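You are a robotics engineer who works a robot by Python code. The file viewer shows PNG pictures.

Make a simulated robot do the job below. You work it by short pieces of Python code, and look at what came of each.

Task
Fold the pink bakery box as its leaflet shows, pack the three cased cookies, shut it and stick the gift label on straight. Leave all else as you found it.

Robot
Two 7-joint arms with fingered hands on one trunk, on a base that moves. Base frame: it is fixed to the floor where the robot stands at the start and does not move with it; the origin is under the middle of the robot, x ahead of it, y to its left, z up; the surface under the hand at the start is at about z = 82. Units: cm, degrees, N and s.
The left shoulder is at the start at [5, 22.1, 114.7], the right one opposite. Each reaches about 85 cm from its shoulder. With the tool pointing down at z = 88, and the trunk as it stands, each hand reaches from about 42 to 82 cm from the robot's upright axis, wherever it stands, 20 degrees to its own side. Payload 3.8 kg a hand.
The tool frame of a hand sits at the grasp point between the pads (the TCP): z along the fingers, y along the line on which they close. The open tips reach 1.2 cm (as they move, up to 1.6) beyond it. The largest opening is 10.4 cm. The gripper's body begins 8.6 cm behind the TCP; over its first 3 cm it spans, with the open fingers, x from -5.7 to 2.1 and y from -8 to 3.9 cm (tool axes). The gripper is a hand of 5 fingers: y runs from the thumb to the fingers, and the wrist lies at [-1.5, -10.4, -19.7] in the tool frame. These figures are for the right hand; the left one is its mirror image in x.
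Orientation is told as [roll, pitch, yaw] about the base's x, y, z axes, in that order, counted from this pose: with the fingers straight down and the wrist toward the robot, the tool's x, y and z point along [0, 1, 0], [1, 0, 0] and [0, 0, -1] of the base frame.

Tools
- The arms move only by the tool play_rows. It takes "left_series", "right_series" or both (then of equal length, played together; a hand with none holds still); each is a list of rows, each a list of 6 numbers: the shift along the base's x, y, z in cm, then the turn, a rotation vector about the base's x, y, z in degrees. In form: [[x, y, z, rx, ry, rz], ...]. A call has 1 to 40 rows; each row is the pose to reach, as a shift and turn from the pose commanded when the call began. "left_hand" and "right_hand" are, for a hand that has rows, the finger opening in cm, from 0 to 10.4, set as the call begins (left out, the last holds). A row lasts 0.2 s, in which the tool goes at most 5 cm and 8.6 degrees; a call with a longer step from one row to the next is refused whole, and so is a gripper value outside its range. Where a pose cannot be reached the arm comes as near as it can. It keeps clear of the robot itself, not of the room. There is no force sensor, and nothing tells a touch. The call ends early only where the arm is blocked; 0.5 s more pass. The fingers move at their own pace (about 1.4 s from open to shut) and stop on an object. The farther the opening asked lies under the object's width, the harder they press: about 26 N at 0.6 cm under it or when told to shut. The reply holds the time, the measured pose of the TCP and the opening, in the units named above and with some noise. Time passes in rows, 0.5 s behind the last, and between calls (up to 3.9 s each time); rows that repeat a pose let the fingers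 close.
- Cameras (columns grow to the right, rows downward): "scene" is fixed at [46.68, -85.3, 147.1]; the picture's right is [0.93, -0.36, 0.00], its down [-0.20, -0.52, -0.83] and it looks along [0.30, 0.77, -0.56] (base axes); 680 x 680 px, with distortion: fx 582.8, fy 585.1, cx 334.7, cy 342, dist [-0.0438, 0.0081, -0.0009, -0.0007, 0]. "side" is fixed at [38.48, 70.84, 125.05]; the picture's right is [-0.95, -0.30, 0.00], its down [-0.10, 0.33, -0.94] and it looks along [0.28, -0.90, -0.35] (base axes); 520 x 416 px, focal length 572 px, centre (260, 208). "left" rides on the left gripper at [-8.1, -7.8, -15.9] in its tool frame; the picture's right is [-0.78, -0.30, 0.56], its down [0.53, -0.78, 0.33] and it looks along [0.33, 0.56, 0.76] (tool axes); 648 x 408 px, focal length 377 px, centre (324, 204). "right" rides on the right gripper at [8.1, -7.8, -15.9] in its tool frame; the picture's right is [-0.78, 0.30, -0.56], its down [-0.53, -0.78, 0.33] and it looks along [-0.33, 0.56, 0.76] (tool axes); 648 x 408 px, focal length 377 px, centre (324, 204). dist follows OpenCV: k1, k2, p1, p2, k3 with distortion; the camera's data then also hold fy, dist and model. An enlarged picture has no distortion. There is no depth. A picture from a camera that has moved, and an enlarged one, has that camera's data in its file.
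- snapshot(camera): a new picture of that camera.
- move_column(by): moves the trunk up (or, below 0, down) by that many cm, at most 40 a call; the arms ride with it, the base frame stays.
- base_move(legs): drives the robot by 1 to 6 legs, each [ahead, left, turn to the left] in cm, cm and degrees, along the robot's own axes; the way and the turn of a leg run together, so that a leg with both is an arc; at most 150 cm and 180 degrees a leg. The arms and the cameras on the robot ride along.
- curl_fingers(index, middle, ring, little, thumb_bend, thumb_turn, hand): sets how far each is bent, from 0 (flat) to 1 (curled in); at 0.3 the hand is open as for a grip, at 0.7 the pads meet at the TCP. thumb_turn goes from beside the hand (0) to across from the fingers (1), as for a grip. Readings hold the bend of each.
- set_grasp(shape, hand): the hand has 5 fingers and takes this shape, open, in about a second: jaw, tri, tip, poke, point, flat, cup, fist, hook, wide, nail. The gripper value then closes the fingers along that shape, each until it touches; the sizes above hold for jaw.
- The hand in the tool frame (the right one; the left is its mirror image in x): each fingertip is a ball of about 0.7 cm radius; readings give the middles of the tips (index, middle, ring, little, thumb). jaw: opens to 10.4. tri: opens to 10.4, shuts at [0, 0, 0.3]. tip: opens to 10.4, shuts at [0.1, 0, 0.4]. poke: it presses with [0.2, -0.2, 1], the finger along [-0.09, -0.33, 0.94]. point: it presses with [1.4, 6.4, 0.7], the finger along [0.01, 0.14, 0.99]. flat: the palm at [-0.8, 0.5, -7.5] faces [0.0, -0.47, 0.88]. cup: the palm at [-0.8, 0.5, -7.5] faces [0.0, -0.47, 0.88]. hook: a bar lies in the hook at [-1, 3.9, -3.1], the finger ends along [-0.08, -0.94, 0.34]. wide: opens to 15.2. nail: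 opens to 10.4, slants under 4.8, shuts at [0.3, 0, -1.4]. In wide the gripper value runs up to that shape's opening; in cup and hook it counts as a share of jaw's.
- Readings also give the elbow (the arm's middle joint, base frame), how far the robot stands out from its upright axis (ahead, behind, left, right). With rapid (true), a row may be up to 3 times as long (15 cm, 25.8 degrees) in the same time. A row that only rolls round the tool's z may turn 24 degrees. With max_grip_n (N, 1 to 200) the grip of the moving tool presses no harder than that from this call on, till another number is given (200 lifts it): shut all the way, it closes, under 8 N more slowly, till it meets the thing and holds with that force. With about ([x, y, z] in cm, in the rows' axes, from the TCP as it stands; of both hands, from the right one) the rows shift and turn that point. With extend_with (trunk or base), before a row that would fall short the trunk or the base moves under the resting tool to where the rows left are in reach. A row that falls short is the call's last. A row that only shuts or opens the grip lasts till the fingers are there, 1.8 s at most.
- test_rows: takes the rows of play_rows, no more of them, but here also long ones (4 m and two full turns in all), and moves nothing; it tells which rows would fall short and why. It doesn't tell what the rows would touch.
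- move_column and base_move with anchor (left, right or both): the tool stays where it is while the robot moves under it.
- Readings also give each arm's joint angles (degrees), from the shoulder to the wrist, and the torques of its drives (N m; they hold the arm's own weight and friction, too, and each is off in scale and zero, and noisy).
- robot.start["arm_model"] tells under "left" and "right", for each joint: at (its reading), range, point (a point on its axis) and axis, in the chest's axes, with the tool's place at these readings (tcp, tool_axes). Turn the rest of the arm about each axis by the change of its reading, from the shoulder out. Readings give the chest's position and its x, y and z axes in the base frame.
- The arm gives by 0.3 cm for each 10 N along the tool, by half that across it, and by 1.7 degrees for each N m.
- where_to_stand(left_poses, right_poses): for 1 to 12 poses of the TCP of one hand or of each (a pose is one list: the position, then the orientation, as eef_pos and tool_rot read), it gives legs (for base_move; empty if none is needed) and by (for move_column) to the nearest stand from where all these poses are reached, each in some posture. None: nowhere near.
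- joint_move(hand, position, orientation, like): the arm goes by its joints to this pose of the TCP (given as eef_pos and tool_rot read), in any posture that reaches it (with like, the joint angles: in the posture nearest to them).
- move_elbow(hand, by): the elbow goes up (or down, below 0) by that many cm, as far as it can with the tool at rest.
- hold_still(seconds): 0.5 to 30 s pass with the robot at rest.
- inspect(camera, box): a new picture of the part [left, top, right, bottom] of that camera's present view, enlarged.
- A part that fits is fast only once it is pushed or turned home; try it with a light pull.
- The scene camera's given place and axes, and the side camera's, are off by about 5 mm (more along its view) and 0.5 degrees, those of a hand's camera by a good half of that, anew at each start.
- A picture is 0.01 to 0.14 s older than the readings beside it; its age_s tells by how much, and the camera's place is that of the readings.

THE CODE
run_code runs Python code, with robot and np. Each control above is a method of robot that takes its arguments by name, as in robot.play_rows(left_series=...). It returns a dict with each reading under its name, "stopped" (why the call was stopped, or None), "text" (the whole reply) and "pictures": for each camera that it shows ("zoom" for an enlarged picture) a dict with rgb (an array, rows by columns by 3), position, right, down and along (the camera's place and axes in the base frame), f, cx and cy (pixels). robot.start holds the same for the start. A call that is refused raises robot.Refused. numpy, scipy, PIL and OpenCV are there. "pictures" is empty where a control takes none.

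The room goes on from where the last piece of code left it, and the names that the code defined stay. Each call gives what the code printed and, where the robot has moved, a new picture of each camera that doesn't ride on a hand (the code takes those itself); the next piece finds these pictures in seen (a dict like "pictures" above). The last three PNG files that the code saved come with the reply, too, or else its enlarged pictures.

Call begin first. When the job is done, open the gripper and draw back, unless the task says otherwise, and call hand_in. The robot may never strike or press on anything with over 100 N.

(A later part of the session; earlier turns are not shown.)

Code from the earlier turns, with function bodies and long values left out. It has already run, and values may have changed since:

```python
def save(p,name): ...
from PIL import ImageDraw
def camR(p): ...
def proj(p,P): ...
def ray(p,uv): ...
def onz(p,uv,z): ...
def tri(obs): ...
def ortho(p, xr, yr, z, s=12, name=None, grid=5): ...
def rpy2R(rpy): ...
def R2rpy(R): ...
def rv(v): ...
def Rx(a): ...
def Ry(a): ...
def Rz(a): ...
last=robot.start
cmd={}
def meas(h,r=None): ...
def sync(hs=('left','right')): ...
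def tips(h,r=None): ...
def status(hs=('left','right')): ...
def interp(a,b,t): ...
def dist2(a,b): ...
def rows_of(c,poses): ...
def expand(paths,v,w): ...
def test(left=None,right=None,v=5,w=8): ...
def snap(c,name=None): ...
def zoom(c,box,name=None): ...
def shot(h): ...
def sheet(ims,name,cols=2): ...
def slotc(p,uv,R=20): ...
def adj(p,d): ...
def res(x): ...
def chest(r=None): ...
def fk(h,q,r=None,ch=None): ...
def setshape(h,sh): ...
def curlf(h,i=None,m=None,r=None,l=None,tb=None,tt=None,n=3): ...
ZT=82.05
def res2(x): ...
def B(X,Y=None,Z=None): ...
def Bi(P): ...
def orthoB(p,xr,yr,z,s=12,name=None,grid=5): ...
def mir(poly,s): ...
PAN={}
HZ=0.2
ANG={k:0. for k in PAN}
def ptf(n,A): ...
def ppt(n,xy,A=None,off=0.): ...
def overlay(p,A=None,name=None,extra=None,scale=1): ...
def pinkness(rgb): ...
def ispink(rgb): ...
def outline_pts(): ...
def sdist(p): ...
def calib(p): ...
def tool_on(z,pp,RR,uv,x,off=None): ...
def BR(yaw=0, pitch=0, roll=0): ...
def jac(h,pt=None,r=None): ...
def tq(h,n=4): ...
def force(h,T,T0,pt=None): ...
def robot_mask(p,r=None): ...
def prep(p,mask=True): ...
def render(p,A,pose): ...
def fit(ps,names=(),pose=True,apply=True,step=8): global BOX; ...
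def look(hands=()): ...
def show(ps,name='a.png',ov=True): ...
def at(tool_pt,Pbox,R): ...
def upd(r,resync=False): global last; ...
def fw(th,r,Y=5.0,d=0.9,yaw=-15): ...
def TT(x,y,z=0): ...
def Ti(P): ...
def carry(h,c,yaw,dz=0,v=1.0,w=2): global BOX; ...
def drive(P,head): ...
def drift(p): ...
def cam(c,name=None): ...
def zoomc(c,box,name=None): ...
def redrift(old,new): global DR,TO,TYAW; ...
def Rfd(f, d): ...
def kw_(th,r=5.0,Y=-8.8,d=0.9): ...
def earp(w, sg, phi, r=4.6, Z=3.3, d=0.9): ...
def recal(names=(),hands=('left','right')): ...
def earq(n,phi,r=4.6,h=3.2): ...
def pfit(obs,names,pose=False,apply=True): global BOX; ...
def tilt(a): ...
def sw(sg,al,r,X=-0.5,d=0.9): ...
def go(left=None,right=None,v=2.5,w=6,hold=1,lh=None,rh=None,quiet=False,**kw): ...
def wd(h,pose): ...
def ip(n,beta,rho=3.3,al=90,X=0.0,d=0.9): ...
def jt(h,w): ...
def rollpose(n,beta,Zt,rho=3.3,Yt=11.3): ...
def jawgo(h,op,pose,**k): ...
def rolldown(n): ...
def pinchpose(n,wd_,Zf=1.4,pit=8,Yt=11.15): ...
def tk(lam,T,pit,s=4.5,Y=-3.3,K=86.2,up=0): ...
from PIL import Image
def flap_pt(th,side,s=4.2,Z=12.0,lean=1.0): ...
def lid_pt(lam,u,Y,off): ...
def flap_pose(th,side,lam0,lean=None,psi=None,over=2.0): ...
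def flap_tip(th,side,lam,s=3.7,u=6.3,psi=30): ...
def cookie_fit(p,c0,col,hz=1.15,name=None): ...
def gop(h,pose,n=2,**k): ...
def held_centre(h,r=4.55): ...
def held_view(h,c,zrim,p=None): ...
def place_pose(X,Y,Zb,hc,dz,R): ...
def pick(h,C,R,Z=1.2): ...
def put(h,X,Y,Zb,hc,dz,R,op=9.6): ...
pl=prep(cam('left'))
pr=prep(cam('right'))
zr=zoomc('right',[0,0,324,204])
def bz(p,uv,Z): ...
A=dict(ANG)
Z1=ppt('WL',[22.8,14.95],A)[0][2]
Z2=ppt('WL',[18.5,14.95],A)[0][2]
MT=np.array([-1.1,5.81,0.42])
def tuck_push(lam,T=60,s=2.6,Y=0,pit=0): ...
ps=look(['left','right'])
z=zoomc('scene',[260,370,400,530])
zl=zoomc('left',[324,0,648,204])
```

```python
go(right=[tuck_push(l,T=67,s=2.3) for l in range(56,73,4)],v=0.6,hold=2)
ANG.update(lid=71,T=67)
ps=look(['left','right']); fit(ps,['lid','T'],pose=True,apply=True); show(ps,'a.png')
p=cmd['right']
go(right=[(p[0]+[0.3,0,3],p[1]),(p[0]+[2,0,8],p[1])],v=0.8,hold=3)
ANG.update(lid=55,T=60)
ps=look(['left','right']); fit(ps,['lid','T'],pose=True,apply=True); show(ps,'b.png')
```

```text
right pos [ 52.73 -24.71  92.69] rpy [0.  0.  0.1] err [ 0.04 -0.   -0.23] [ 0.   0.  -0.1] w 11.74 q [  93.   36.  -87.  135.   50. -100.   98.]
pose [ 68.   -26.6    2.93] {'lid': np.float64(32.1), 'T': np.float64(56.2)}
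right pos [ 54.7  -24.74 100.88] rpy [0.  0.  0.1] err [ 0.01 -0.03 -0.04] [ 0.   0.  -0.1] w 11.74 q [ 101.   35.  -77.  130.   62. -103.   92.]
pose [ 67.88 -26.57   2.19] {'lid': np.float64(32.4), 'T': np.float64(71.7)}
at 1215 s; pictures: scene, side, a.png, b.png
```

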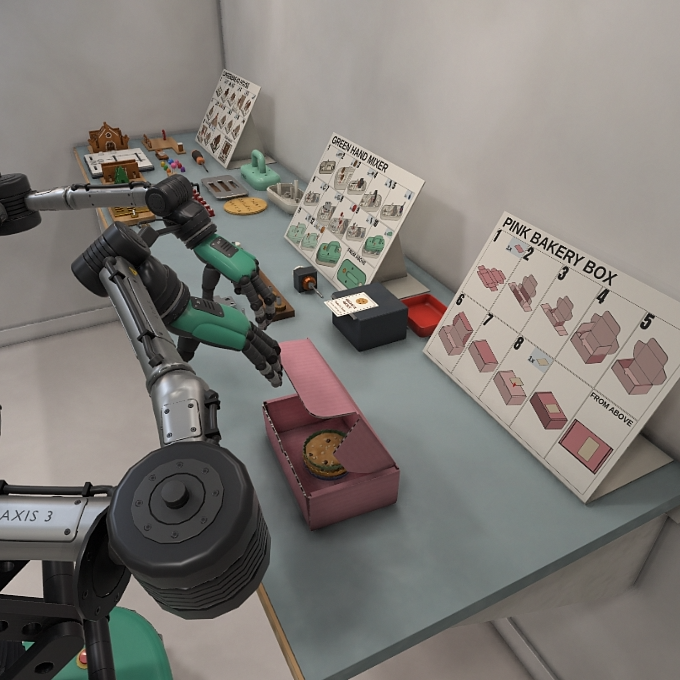

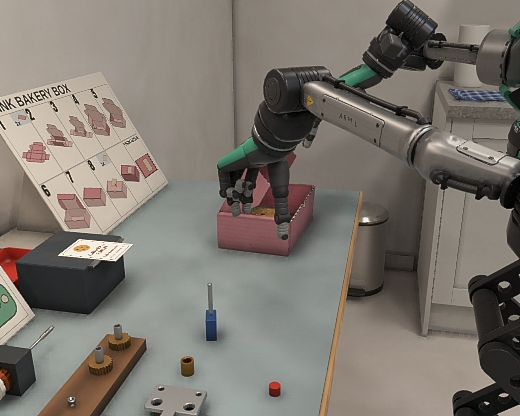

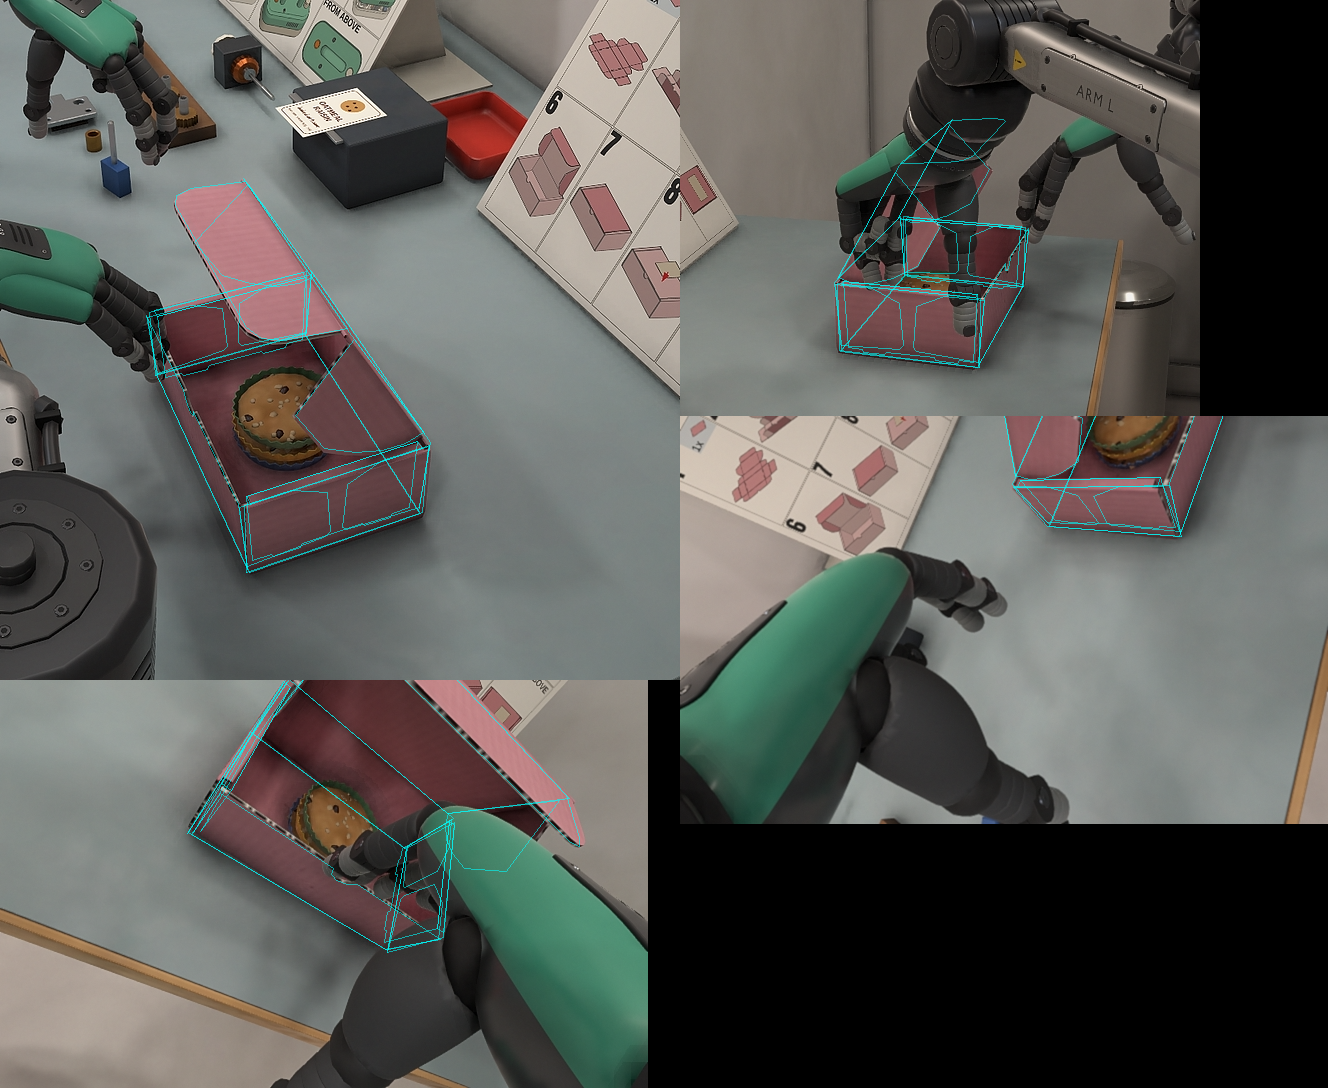

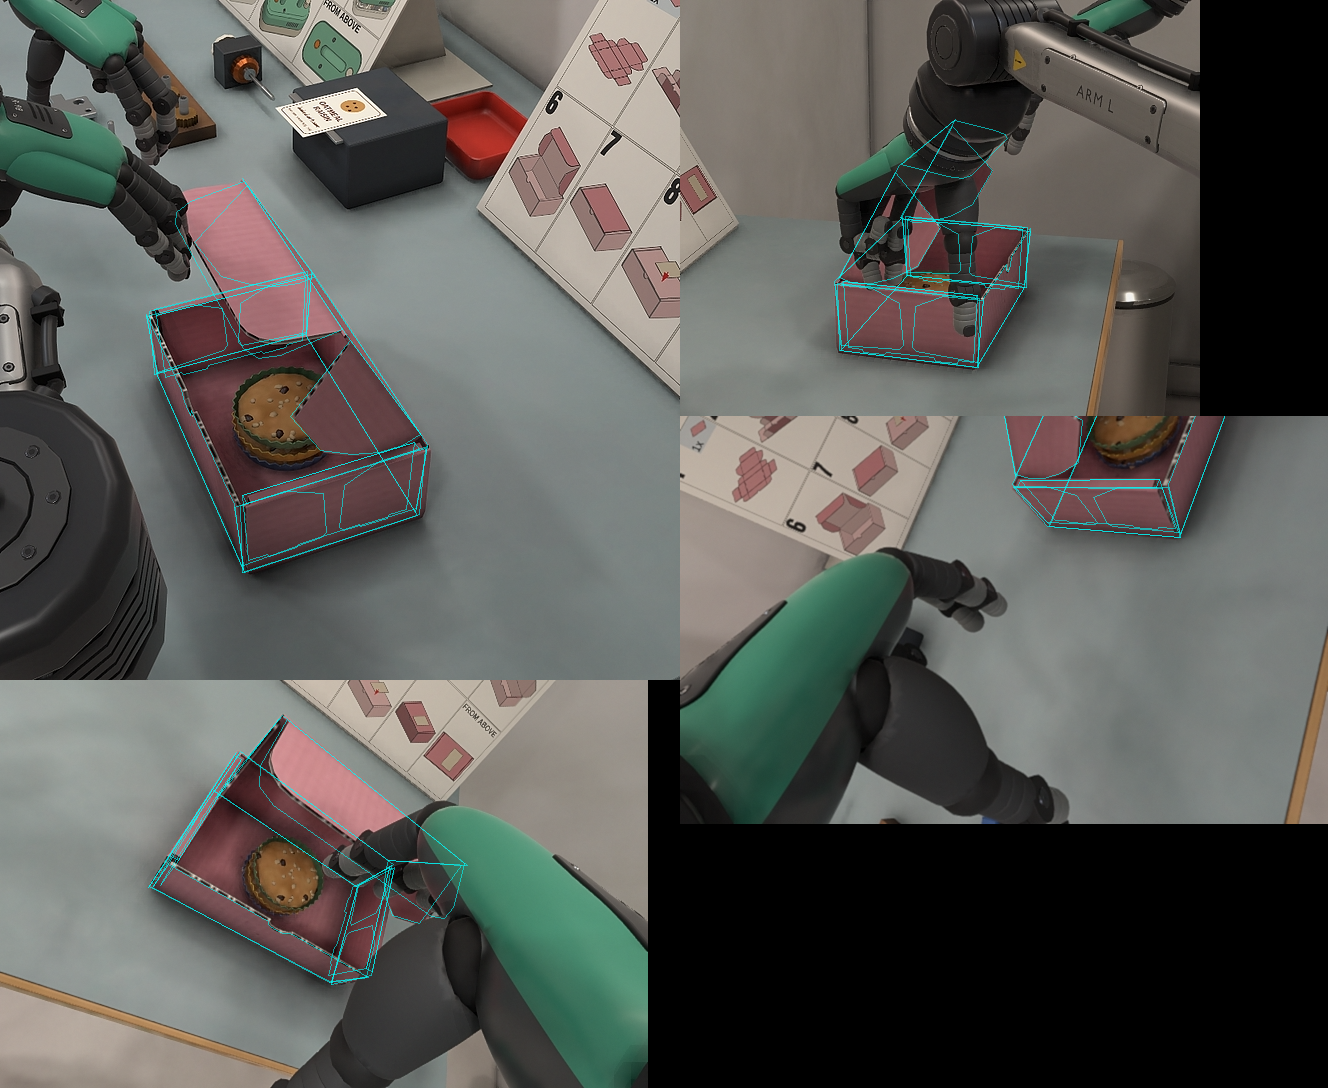

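```python
ANG.update(T=57,lid=32.3)
BOX=[np.array([68.0,-26.6,82.05]),2.9]
go(right=(B(-10,-8,22),BR(5,-10)),v=2,quiet=True)
setshape('right','jaw')
go(right=cmd['right'],rh=5.0,hold=4,quiet=True); print(last['right_fingertips'])
go(left=(B(0,20,15),BR(-60,0,-5)),lh=10.4,v=2,hold=3,quiet=True); print(last['left_fingertips'])
ps=look(['left','right']); fit(ps,['lid','T','K'],pose=True,apply=True); show(ps,'a.png')
Rs=BR(-70,0,-10); print((Rz(-BOX[1])@Rs)[:,2])
LI=np.array(last['left_fingertips'][0])
for P in ([9.5,3,14],[9.5,3,3.2],[7.5,3,3.2]): print(wd('left',at(LI,P,Rs)),test(left=[at(LI,[10,8,15],Rs),at(LI,P,Rs)]).split('\n')[0][:120])
```

```text
[[0.58, 3.15, 0.46], [-1.17, 3.15, 0.38], [-2.79, 3.13, 0.06], [-4.25, 3.5, -1.23], [-0.04, -3.17, 0.27]]
[[-0.74, 5.52, 0.41], [0.89, 5.92, 0.44], [2.56, -0.7, -5.59], [3.54, -0.81, -6.18], [0.02, -5.94, 0.19]]
pose [ 67.9  -26.57   2.09] {'lid': np.float64(32.8), 'T': np.float64(54.4), 'K': np.float64(86.2)}
[-0.163 -0.059 -0.985]
58.7 every row is in reach
59.3 every row is in reach
57.3 every row is in reach
at 1225 s; pictures: scene, side, a.png
```

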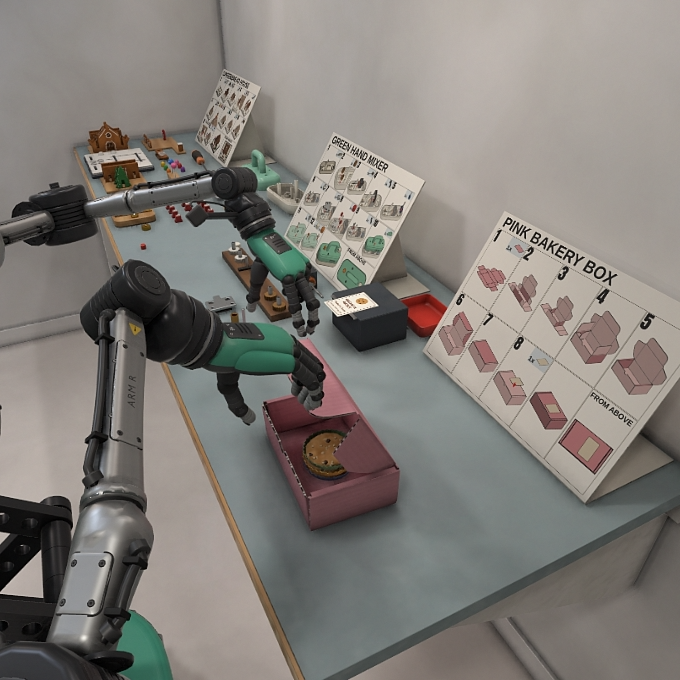

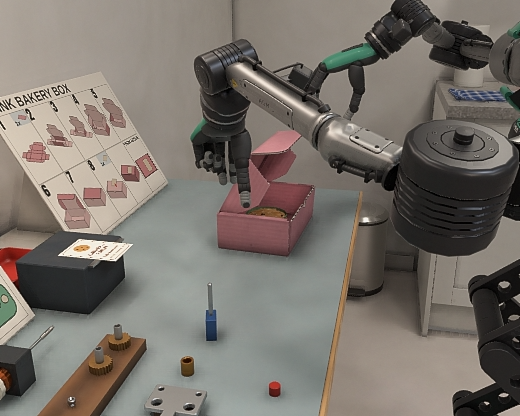

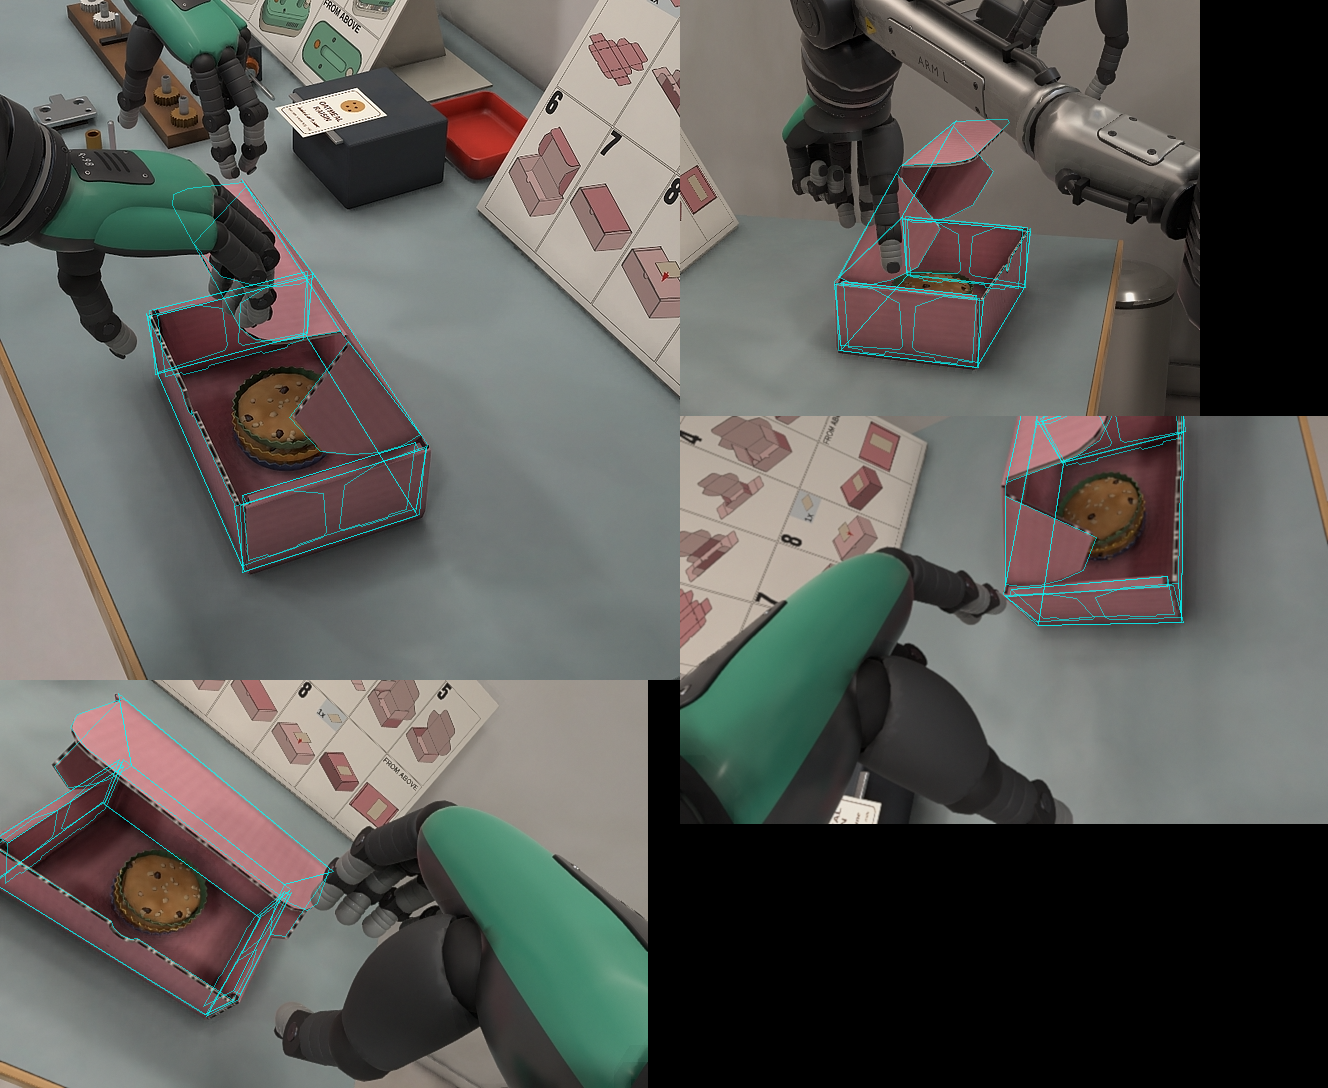

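```python
BOX=[np.array([67.93,-26.58,82.05]),2.4]
go(left=[at(LI,[10,12,14],Rs),at(LI,[9.5,3,11],Rs),at(LI,[9.3,3,3.2],Rs)],v=1.5,w=4,quiet=True)
go(left=at(LI,[7.2,3,3.2],Rs),v=0.4,hold=2)
print(Bi(np.array(tips('left'))).round(2))
RT=np.array([-0.04,-3.17,0.27]); RF=np.array([-1.17,3.15,0.38])
def th_pose(phi,T,pit,s0=4.3,Y=1.0,verbose=False):
    A=dict(ANG); A.update(lid=180-A['K']-phi,T=T)
    s=s0-0.75*np.radians((T-phi)-(55-61)+(pit+5))
    P=ppt('T',[25.45+s,Y],A,off=-0.92)[0]; R=BR(0,pit); po=at(RT,P,R)
    if verbose:
        F=Bi(po[0]+R@RF); Rl,tl=ptf('lid',A); q=(F-tl)@Rl
        print(phi,T,'s',round(s,2),'thumb',P.round(2),'finger u',round(q[0]-13,1),'gap',round(-(q[2]-HZ)-0.9,2),'tuck tip',ppt('T',[31.35,0],A,off=-0.2)[0].round(2),'wd',wd('right',po))
    return po
PATH=[(66,55,-5),(61,55,-5),(55,63,-5),(48,68,-8),(42,75,-12),(37,85,-16),(33,95,-20),(30,100,-22),(27,100,-24),(22,97,-22)]
for q in PATH: th_pose(*q,verbose=True)
print(ppt('F',[-13,0]),PAN['F'])
ps=look(['left','right']); fit(ps,['lid','T','K'],pose=True,apply=False); show(ps,'a.png')
```

```text
left pos [ 73.6  -17.68  85.37] rpy [-10.3  -0.1 -67.9] err [-0.06  0.19 -0.16] [-0.2  0.2  0. ] w 9.85 q [ 80.  21. -69.  58.  99. -68. -40.]
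[[ 7.18  2.8   3.24]
 [ 8.78  3.35  2.74]
 [ 9.11 10.51  8.36]
 [10.08 10.97  8.77]
 [ 4.02 14.24  3.12]]
66 55 s 4.37 thumb [-2.34  1.   19.9 ] finger u 13.5 gap 1.99 tuck tip [-3.98  0.   19.48] wd 41.4
61 55 s 4.3 thumb [-3.38  1.   19.04] finger u 13.0 gap 1.83 tuck tip [-5.05  0.   18.49] wd 40.3
55 63 s 4.12 thumb [-4.51  1.   17.32] finger u 11.9 gap 1.27 tuck tip [-6.18  0.   16.36] wd 39.0
48 68 s 4.0 thumb [-5.57  1.   15.53] finger u 11.2 gap 0.91 tuck tip [-7.11  0.   14.21] wd 36.9
42 75 s 3.88 thumb [-6.17  1.   13.77] finger u 10.5 gap 0.64 tuck tip [-7.47  0.   12.07] wd 35.1
37 85 s 3.74 thumb [-6.29  1.   12.12] finger u 9.8 gap 0.44 tuck tip [-7.2   0.   10.03] wd 34.0
33 95 s 3.61 thumb [-6.11  1.   10.81] finger u 9.2 gap 0.41 tuck tip [-6.55  0.    8.45] wd 33.3
30 100 s 3.53 thumb [-6.02  1.   10.01] finger u 8.8 gap 0.38 tuck tip [-6.15  0.    7.53] wd 33.1
27 100 s 3.51 thumb [-6.16  1.    9.35] finger u 8.7 gap 0.32 tuck tip [-6.17  0.    6.85] wd 32.7
22 97 s 3.46 thumb [-6.49  1.    8.34] finger u 8.3 gap -0.14 tuck tip [-6.43  0.    5.8 ] wd 33.0
[[-6.86   0.     6.784]] ('base', (-6.4, 0), (0, 1, 0), [(-6.4, -10.05), (-6.4, 10.05), (-12.95, 10.05), (-12.95, 1.1), (-12.2, 0.75), (-11.85, 0), (-12.2, -0.75), (-12.95, -1.1), (-12.95, -10.05)])
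pose [ 67.59 -26.6    2.52] {'lid': np.float64(33.0), 'T': np.float64(53.6), 'K': np.float64(86.0)}
at 1234 s; pictures: scene, side, a.png
```

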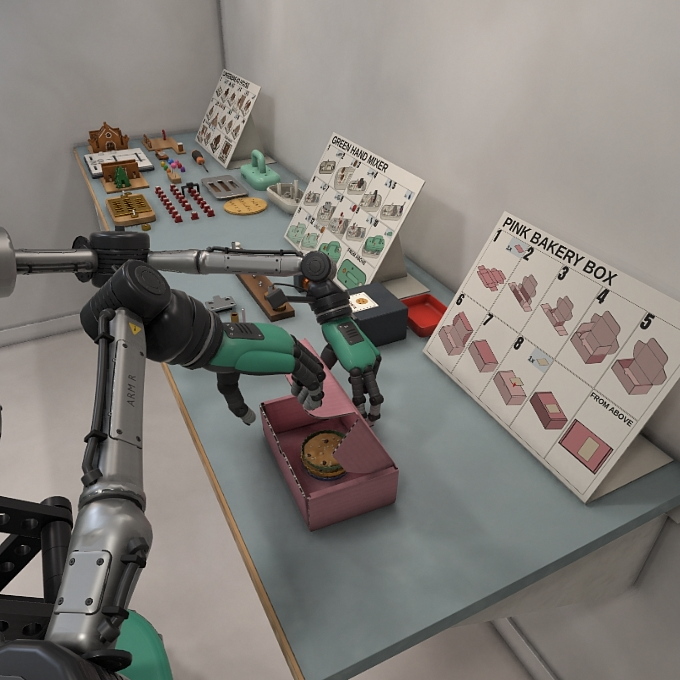

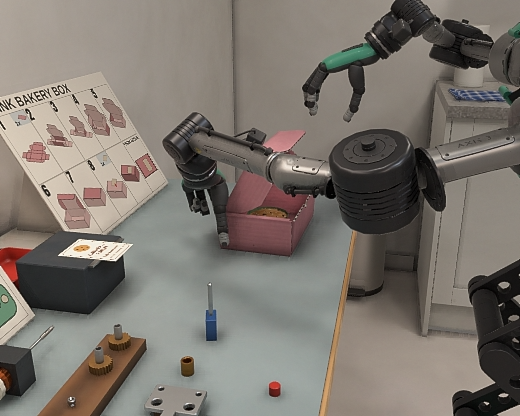

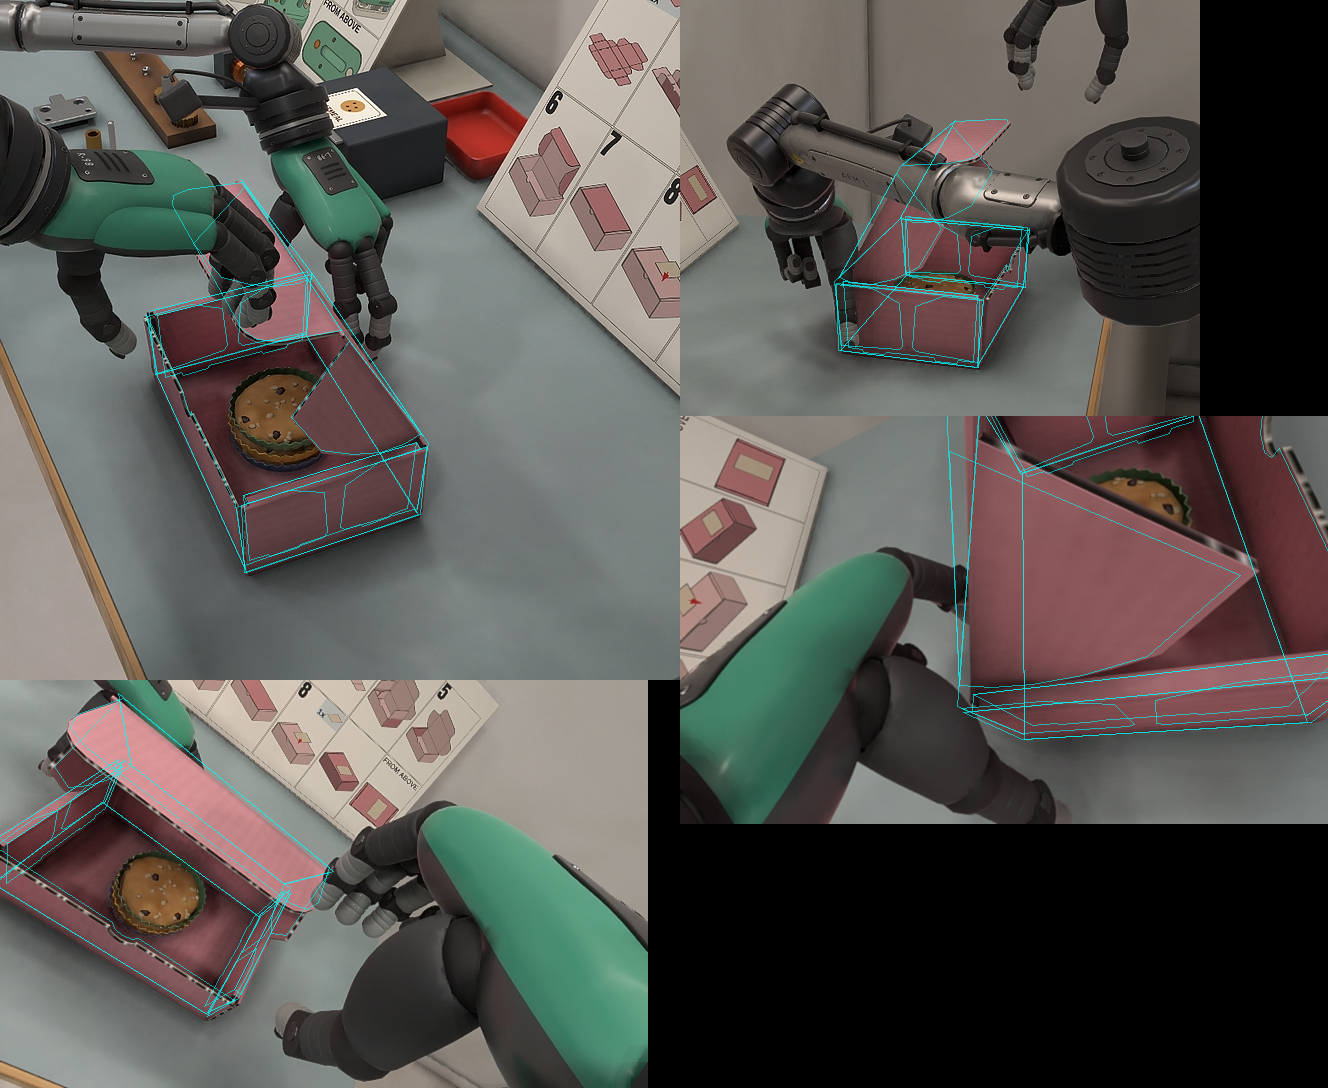

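```python
BOX=[np.array([67.62,-26.6,82.05]),2.5]; ANG.update(K=86.1,T=54,lid=33)
print(last['left_elbow'])
p0=th_pose(*PATH[0])
go(right=[(p0[0]+[0,0,3],p0[1]),p0],v=2,w=5,quiet=True)
go(right=[th_pose(*q) for q in PATH[1:6]],v=0.5,w=2,hold=2)
ANG.update(lid=180-86.1-37,T=85)
ps=look(['left','right']); fit(ps,['lid','T','K'],pose=True,apply=True); show(ps,'a.png')
```

```text
[44.53, 7.89, 104.97]
right pos [ 64.1  -25.69  95.26] rpy [ -0.4 -15.7   2.6] err [-0.17  0.02 -0.04] [-0.4  0.3 -0. ] w 5.01 q [ 94.  40. -88. 126.  33. -88.  86.]
pose [ 67.89 -26.55   2.98] {'lid': np.float64(56.5), 'T': np.float64(68.6), 'K': np.float64(87.3)}
at 1241 s; pictures: scene, side, a.png
```

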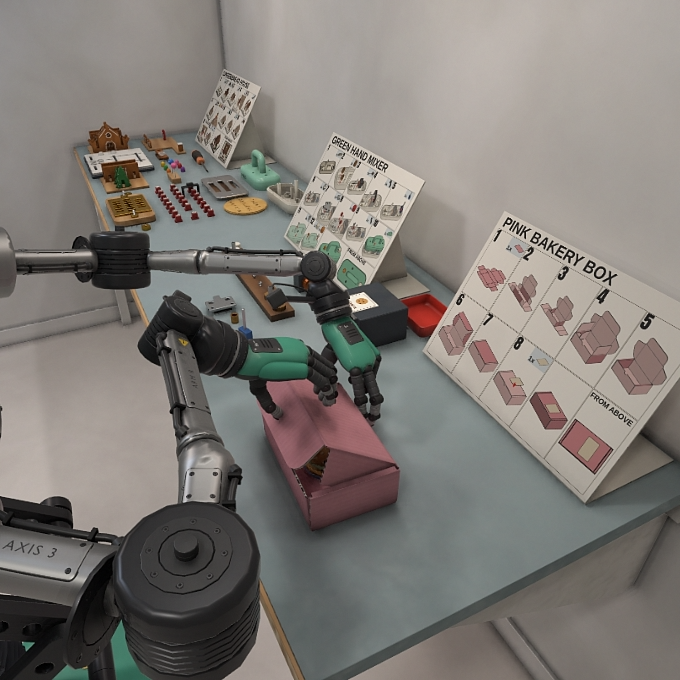

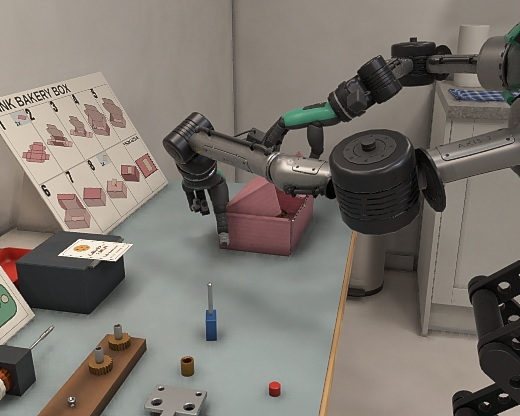

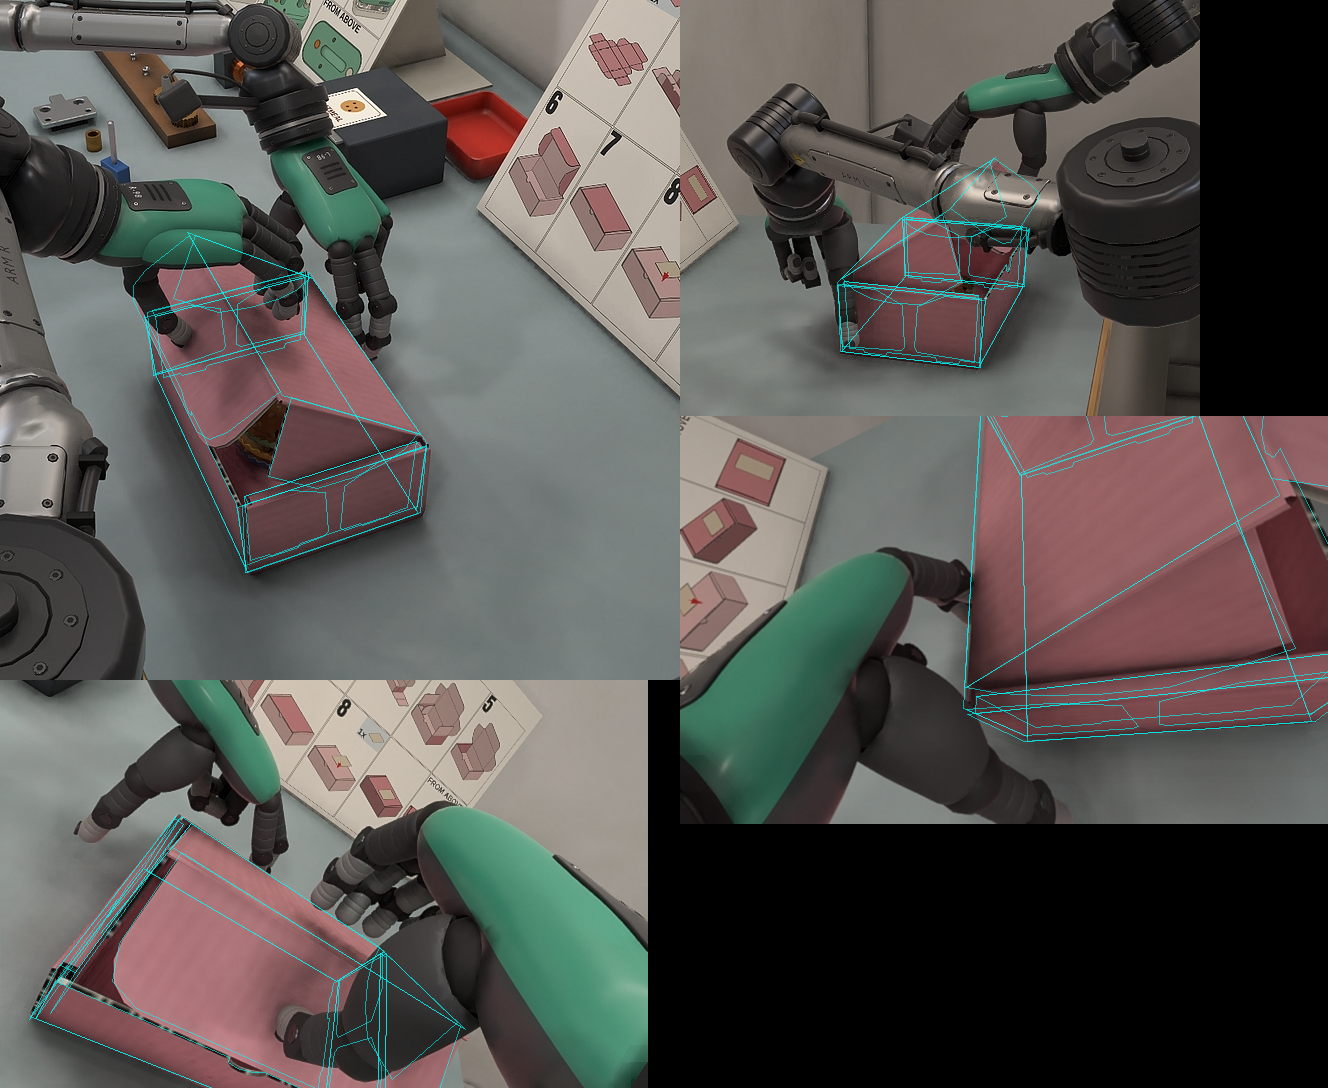

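```python
def tuckviews(Ts=(70,85)):
    z=zoomc('scene',[275,425,365,515]); zr=zoomc('right',[0,130,440,408]); zs=zoomc('side',[250,160,330,240])
    out=[]
    for p in (z,zr,zs):
        I=Image.fromarray(p['rgb']); d=ImageDraw.Draw(I,'RGBA')
        for T,c in zip(Ts,[(0,255,255,160),(255,255,0,160),(0,255,0,160)]):
            A=dict(ANG); A['T']=T
            uv=proj(p,B(ppt('T',PAN['T'][3],A,off=-0.1))); d.line([tuple(x) for x in np.vstack([uv,uv[:1]])-0.5],fill=c)
        uv=proj(p,B(ppt('F',PAN['F'][3],off=-0.1))); d.line([tuple(x) for x in np.vstack([uv,uv[:1]])-0.5],fill=(255,0,255,160))
        out.append(I)
    sheet([out[0],z,out[1],out[2]],'a.png')
    return z,zr,zs
z,zr,zs=tuckviews()
```

```text
at 1243 s; pictures: a.png
```

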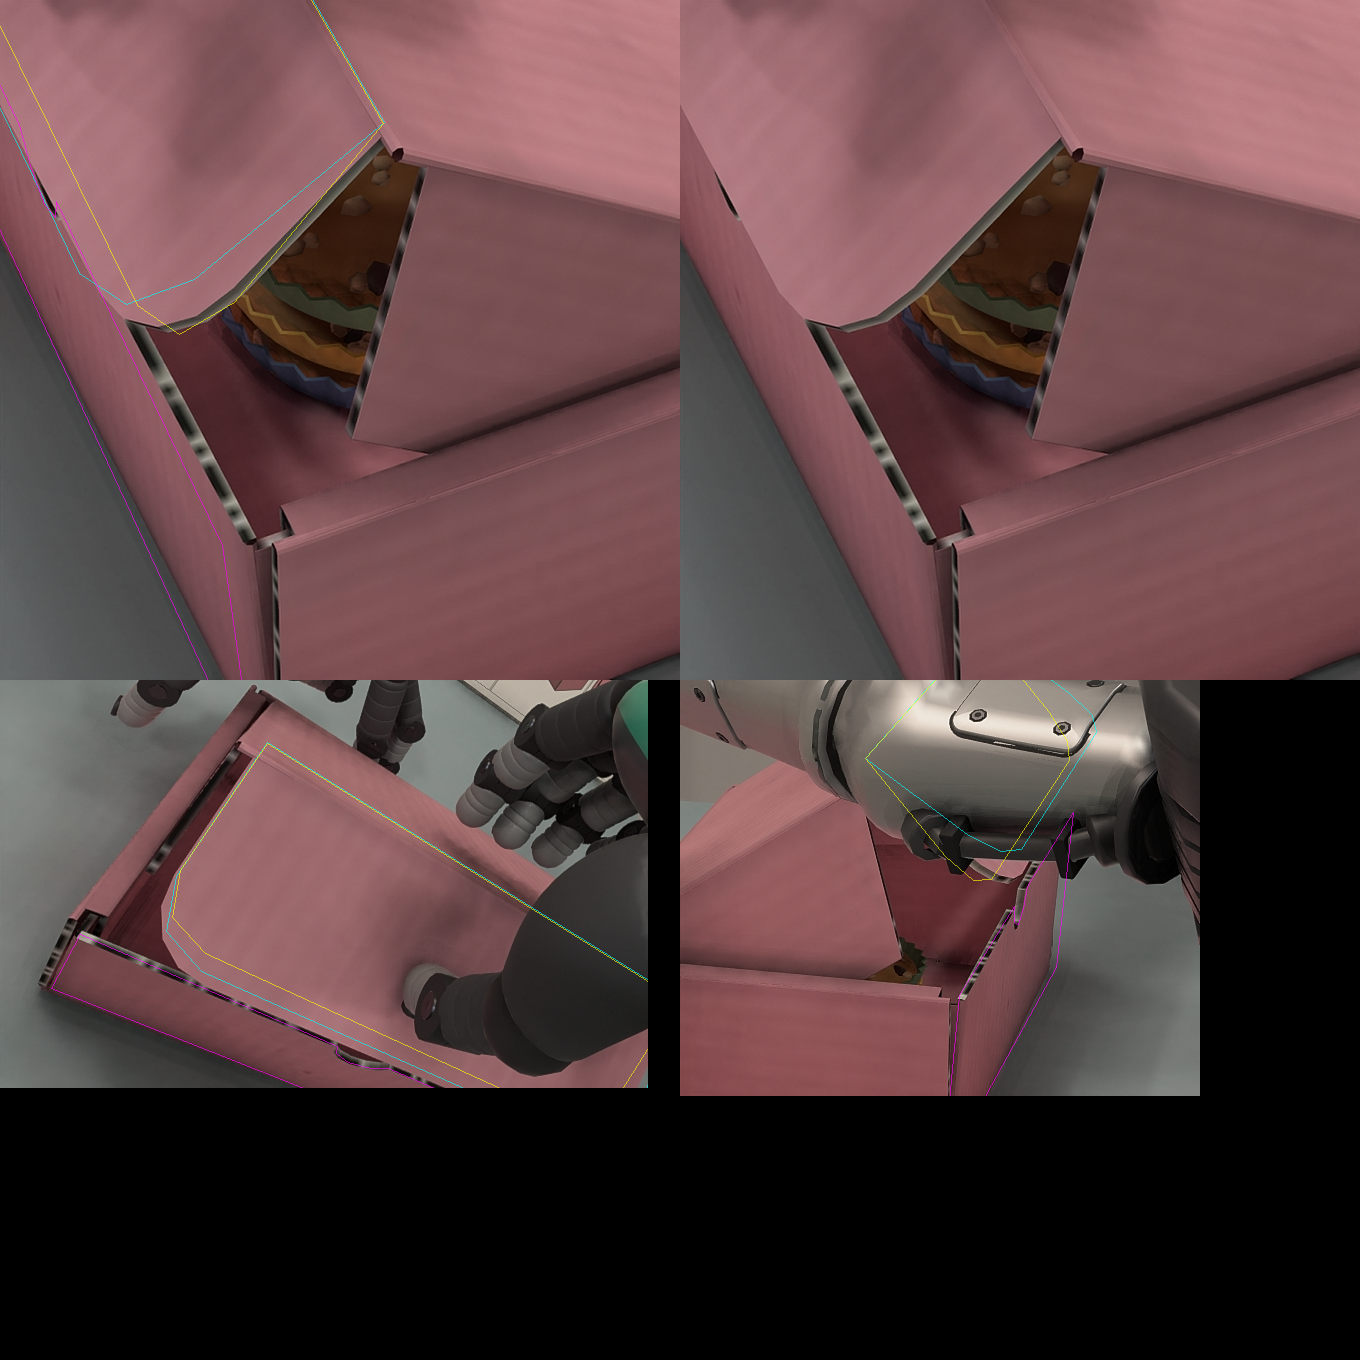

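```python
ANG['K']=86.1; ANG['lid']=59
oS=[(z,'F',[-12.95,-10.05],(252,543)),(z,'F',[-12.95,-1.1],(57,217)),(z,'lid',[25.45,-9.2],(398,155)),(z,'T',[29.6,-8.8],(232,298)),(z,'T',[30.85,-8.25],(168,329)),(z,'T',[25.6,-8.8],(383,143)),(z,'lid',[[24,-9.2],[14,-9.2]],[(430,166),(679,222)])]
oR=[(zr,'F',[-12.95,10.05],(80,255)),(zr,'F',[-12.95,1.1],(335,366)),(zr,'lid',[25.45,9.2],(240,67)),(zr,'T',[29.6,8.8],(162,220)),(zr,'T',[30.85,8.25],(163,260)),(zr,'T',[31.35,7],(190,297)),(zr,'F',[-6.5,10.05],(50,310))]
pfit(oS,['lid','T'],pose=True,apply=False); pfit(oR,['lid','T'],pose=True,apply=False); pfit(oS+oR,['lid','T'],pose=True,apply=False)
print(BOX, Bi(np.array(tips('right'))).round(2))
```

```text
[ 67.89 -26.54   4.35] {'lid': 59.5, 'T': 75.7} [-12.    5.7   4.1  -9.5  11.9  -4.3  -7.3  12.1  -5.5  10.6   4.4   1.   10.4   9.1]
[ 67.95 -26.43   3.79] {'lid': 61.1, 'T': 77.0} [-1.3  1.8  2.7 -1.3  1.1  4.2  2.6 -7.6 -5.8  2.2  0.9  0.4  0.6  0.2]
[ 67.95 -26.41   4.42] {'lid': 60.2, 'T': 75.6} [-10.1  -0.9   5.6 -14.9   8.9  -3.9  -8.3  13.2  -5.9  11.8   1.6   1.5   9.7  11.9  -1.9   5.9   3.9  -0.3   4.1   0.9   5.7  -8.3  -2.5   2.9   5.    1.6
  -0.2   3.6]
[array([ 67.885, -26.552,  82.05 ]), np.float64(2.980977496305298)] [[-0.57  1.61 13.62]
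 [-0.61 -0.14 13.7 ]
 [-0.73 -1.75 14.02]
 [-0.73 -3.2  15.37]
 [-6.9   1.04 11.98]]
at 1243 s; pictures: none, as the robot has not moved
```

```python
BOX=[np.array([67.94,-26.47,82.05]),3.8]; ANG.update(lid=60.2,T=76.5)
def thumb_move(dX,dZ,pit,v=0.25,dY=0):
    P=Bi(cmd['right'][0]+cmd['right'][1]@RT)+[dX,dY,dZ]
    R=cmd['right'][1]; ax=R[:,0]
    cur=np.degrees(np.arcsin(np.clip(-(Rz(-BOX[1])@R)[0,2],-1,1)))
    from scipy.spatial.transform import Rotation as _R
    Rn=_R.from_rotvec(ax*np.radians(pit-cur)).as_matrix()@R
    go(right=at(RT,P,Rn),v=v,w=1,hold=2)
    print(Bi(np.array(tips('right'))).round(2)[[0,1,4]],Bi(np.array(tips('left'))).round(2)[0])
thumb_move(1.05,-0.9,-20)
ANG.update(lid=61)
z,zr,zs=tuckviews((90,100))
```

```text
right pos [ 65.1  -25.67  94.61] rpy [  0.2 -19.7   2.5] err [-0.13 -0.03  0.01] [0.2 0.3 0.1] w 5.01 q [ 93.  40. -90. 126.  27. -87.  89.]
[[ 0.35  1.5  13.19]
 [ 0.29 -0.25 13.26]
 [-5.84  1.07 11.14]] [7.13 3.31 3.06]
at 1248 s; pictures: scene, side, a.png
```

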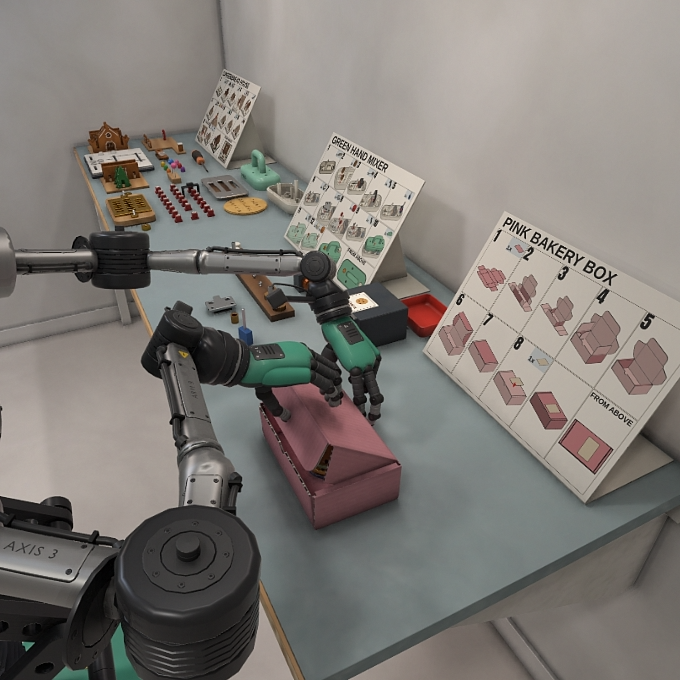

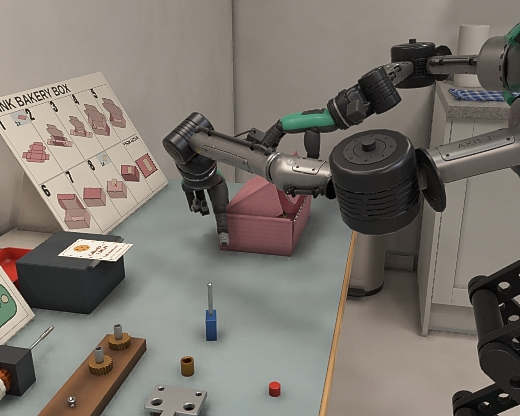

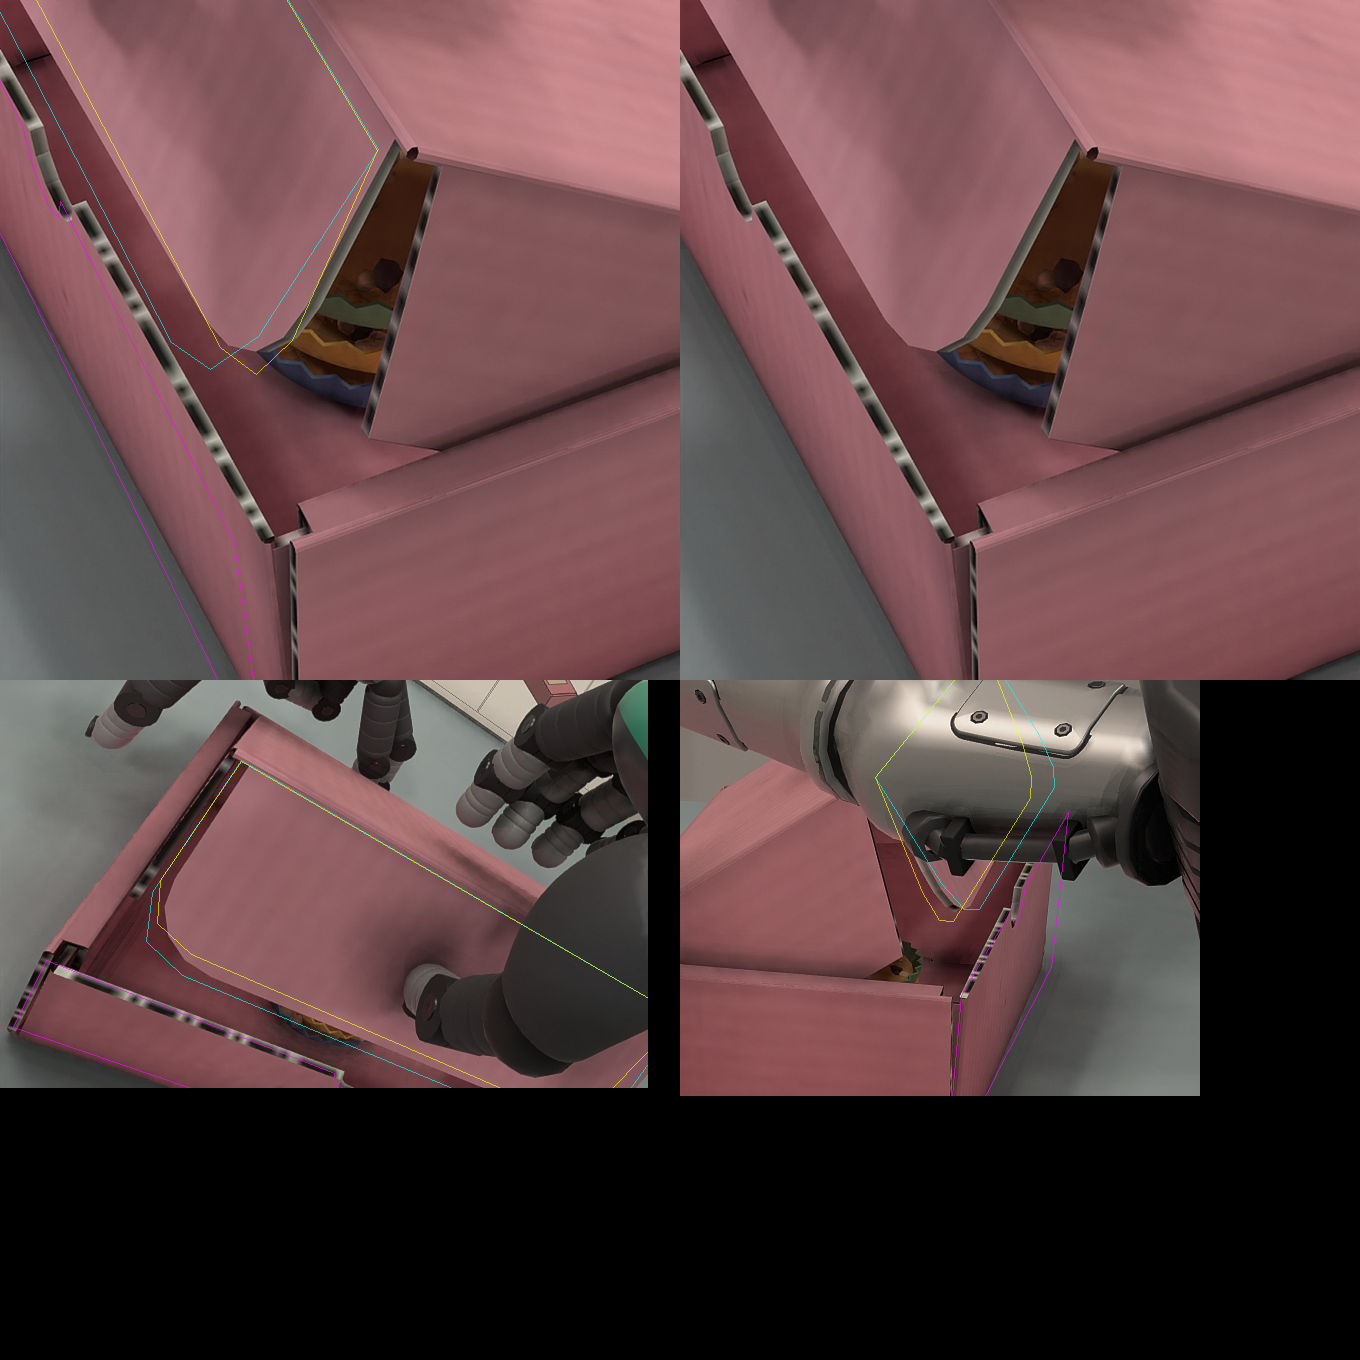

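```python
ANG['T']=95
oS=[(z,'F',[-12.95,-10.05],(270,541)),(z,'F',[-12.95,-1.1],(80,204)),(z,'lid',[25.45,-9.2],(412,153)),(z,'T',[29.6,-8.8],(300,325)),(z,'T',[30.85,-8.25],(257,351)),(z,'T',[25.6,-8.8],(399,143)),(z,'lid',[[24,-9.2],[14,-9.2]],[(440,164),(679,212)])]
oR=[(zr,'F',[-12.95,10.05],(55,288)),(zr,'F',[-12.95,1.1],(342,393)),(zr,'lid',[25.45,9.2],(234,70)),(zr,'T',[29.6,8.8],(165,215)),(zr,'T',[30.85,8.25],(168,252)),(zr,'T',[31.35,7],(193,287))]
pfit(oS,['lid','T'],pose=True,apply=False); pfit(oR,['lid','T'],pose=True,apply=False); pfit(oS+oR,['lid','T','F','K'],pose=True,apply=False);pfit(oS+oR,['lid','T'],pose=True,apply=True)
print(ppt('T',[31.35,0],off=-0.2).round(2),ppt('F',[-12.95,5],off=0).round(2),Bi(np.array(tips('right'))).round(2)[[0,1,4]])
```

```text
[ 68.28 -26.46   4.15] {'lid': 60.4, 'T': 94.9} [-12.2  -2.1  -0.6  -5.2   9.9  -1.5  -1.    4.4  -1.   12.2   1.6   4.1   8.4   5.4]
[ 68.09 -26.53   5.26] {'lid': 60.8, 'T': 96.6} [-0.5  0.5  0.8 -0.6  2.1  2.6  0.4 -4.6 -6.1  2.7  3.5 -0.9]
[ 66.89 -26.59   5.47] {'lid': 65.6, 'T': 98.7, 'F': 97.4, 'K': 79.1} [-1.1  2.6 -0.9  2.1  3.1 -5.3 -0.8  3.8  0.8 12.6 -5.6  0.8 10.1  1.5 -0.3 -1.8  0.4 -3.7  2.4 -1.  -0.5 -4.9 -7.   3.2  3.5  0.1]
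[ 68.11 -26.46   5.15] {'lid': 60.3, 'T': 94.5} [-9.3  2.1 -5.9  0.8 11.6 -0.8 -0.6  6.5 -1.5 14.9  3.   5.   8.3  7.2 -2.6 -2.3 -1.1 -2.3  2.1 -3.2 -1.6 -7.1 -8.7  1.8  1.3 -0.8]
[[-6.57  0.    8.61]] [[-6.86  5.    6.73]] [[ 0.22  1.5  13.19]
 [ 0.11 -0.25 13.26]
 [-5.99  1.21 11.14]]
at 1248 s; pictures: none, as the robot has not moved
```

```python
def edgeXZ(obs,Y=0):
    A=[];b=[]
    for p,u1,u2 in obs:
        r=ray(p,np.array([u1,u2],float))@Rz(BOX[1]); n=np.cross(r[0],r[1]); n/=np.linalg.norm(n); c=Bi(p['position'])
        A.append([n[0],n[2]]); b.append(n@c-n[1]*Y)
    return np.linalg.lstsq(np.array(A),np.array(b),rcond=None)[0].round(2)
for Y in (-7,0,7):
    print(Y,'tuck',edgeXZ([(z,(208,320),(20,0)),(zr,(193,287),(365,360))],Y),'wall',edgeXZ([(z,(270,541),(80,204)),(zr,(55,288),(342,393))],Y))
```

```text
-7 tuck [-5.54  6.04] wall [-6.12  4.61]
0 tuck [-6.11  7.47] wall [-6.36  5.2 ]
7 tuck [-6.68  8.9 ] wall [-6.59  5.78]
at 1248 s; pictures: none, as the robot has not moved
```

```python
thumb_move(0.05,-1.35,-21.5)
ANG.update(lid=65.9)
z,zr,zs=tuckviews((95,101))
```

```text
right pos [ 65.08 -25.63  93.16] rpy [  0.1 -21.1   2.7] err [-0.17  0.01 -0.17] [0.1 0.4 0.2] w 5.05 q [ 92.  40. -92. 126.  23. -86.  90.]
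[[ 0.18  1.55 11.82]
 [ 0.08 -0.2  11.89]
 [-5.93  1.24  9.64]] [7.1  3.   3.26]
at 1252 s; pictures: scene, side, a.png
```

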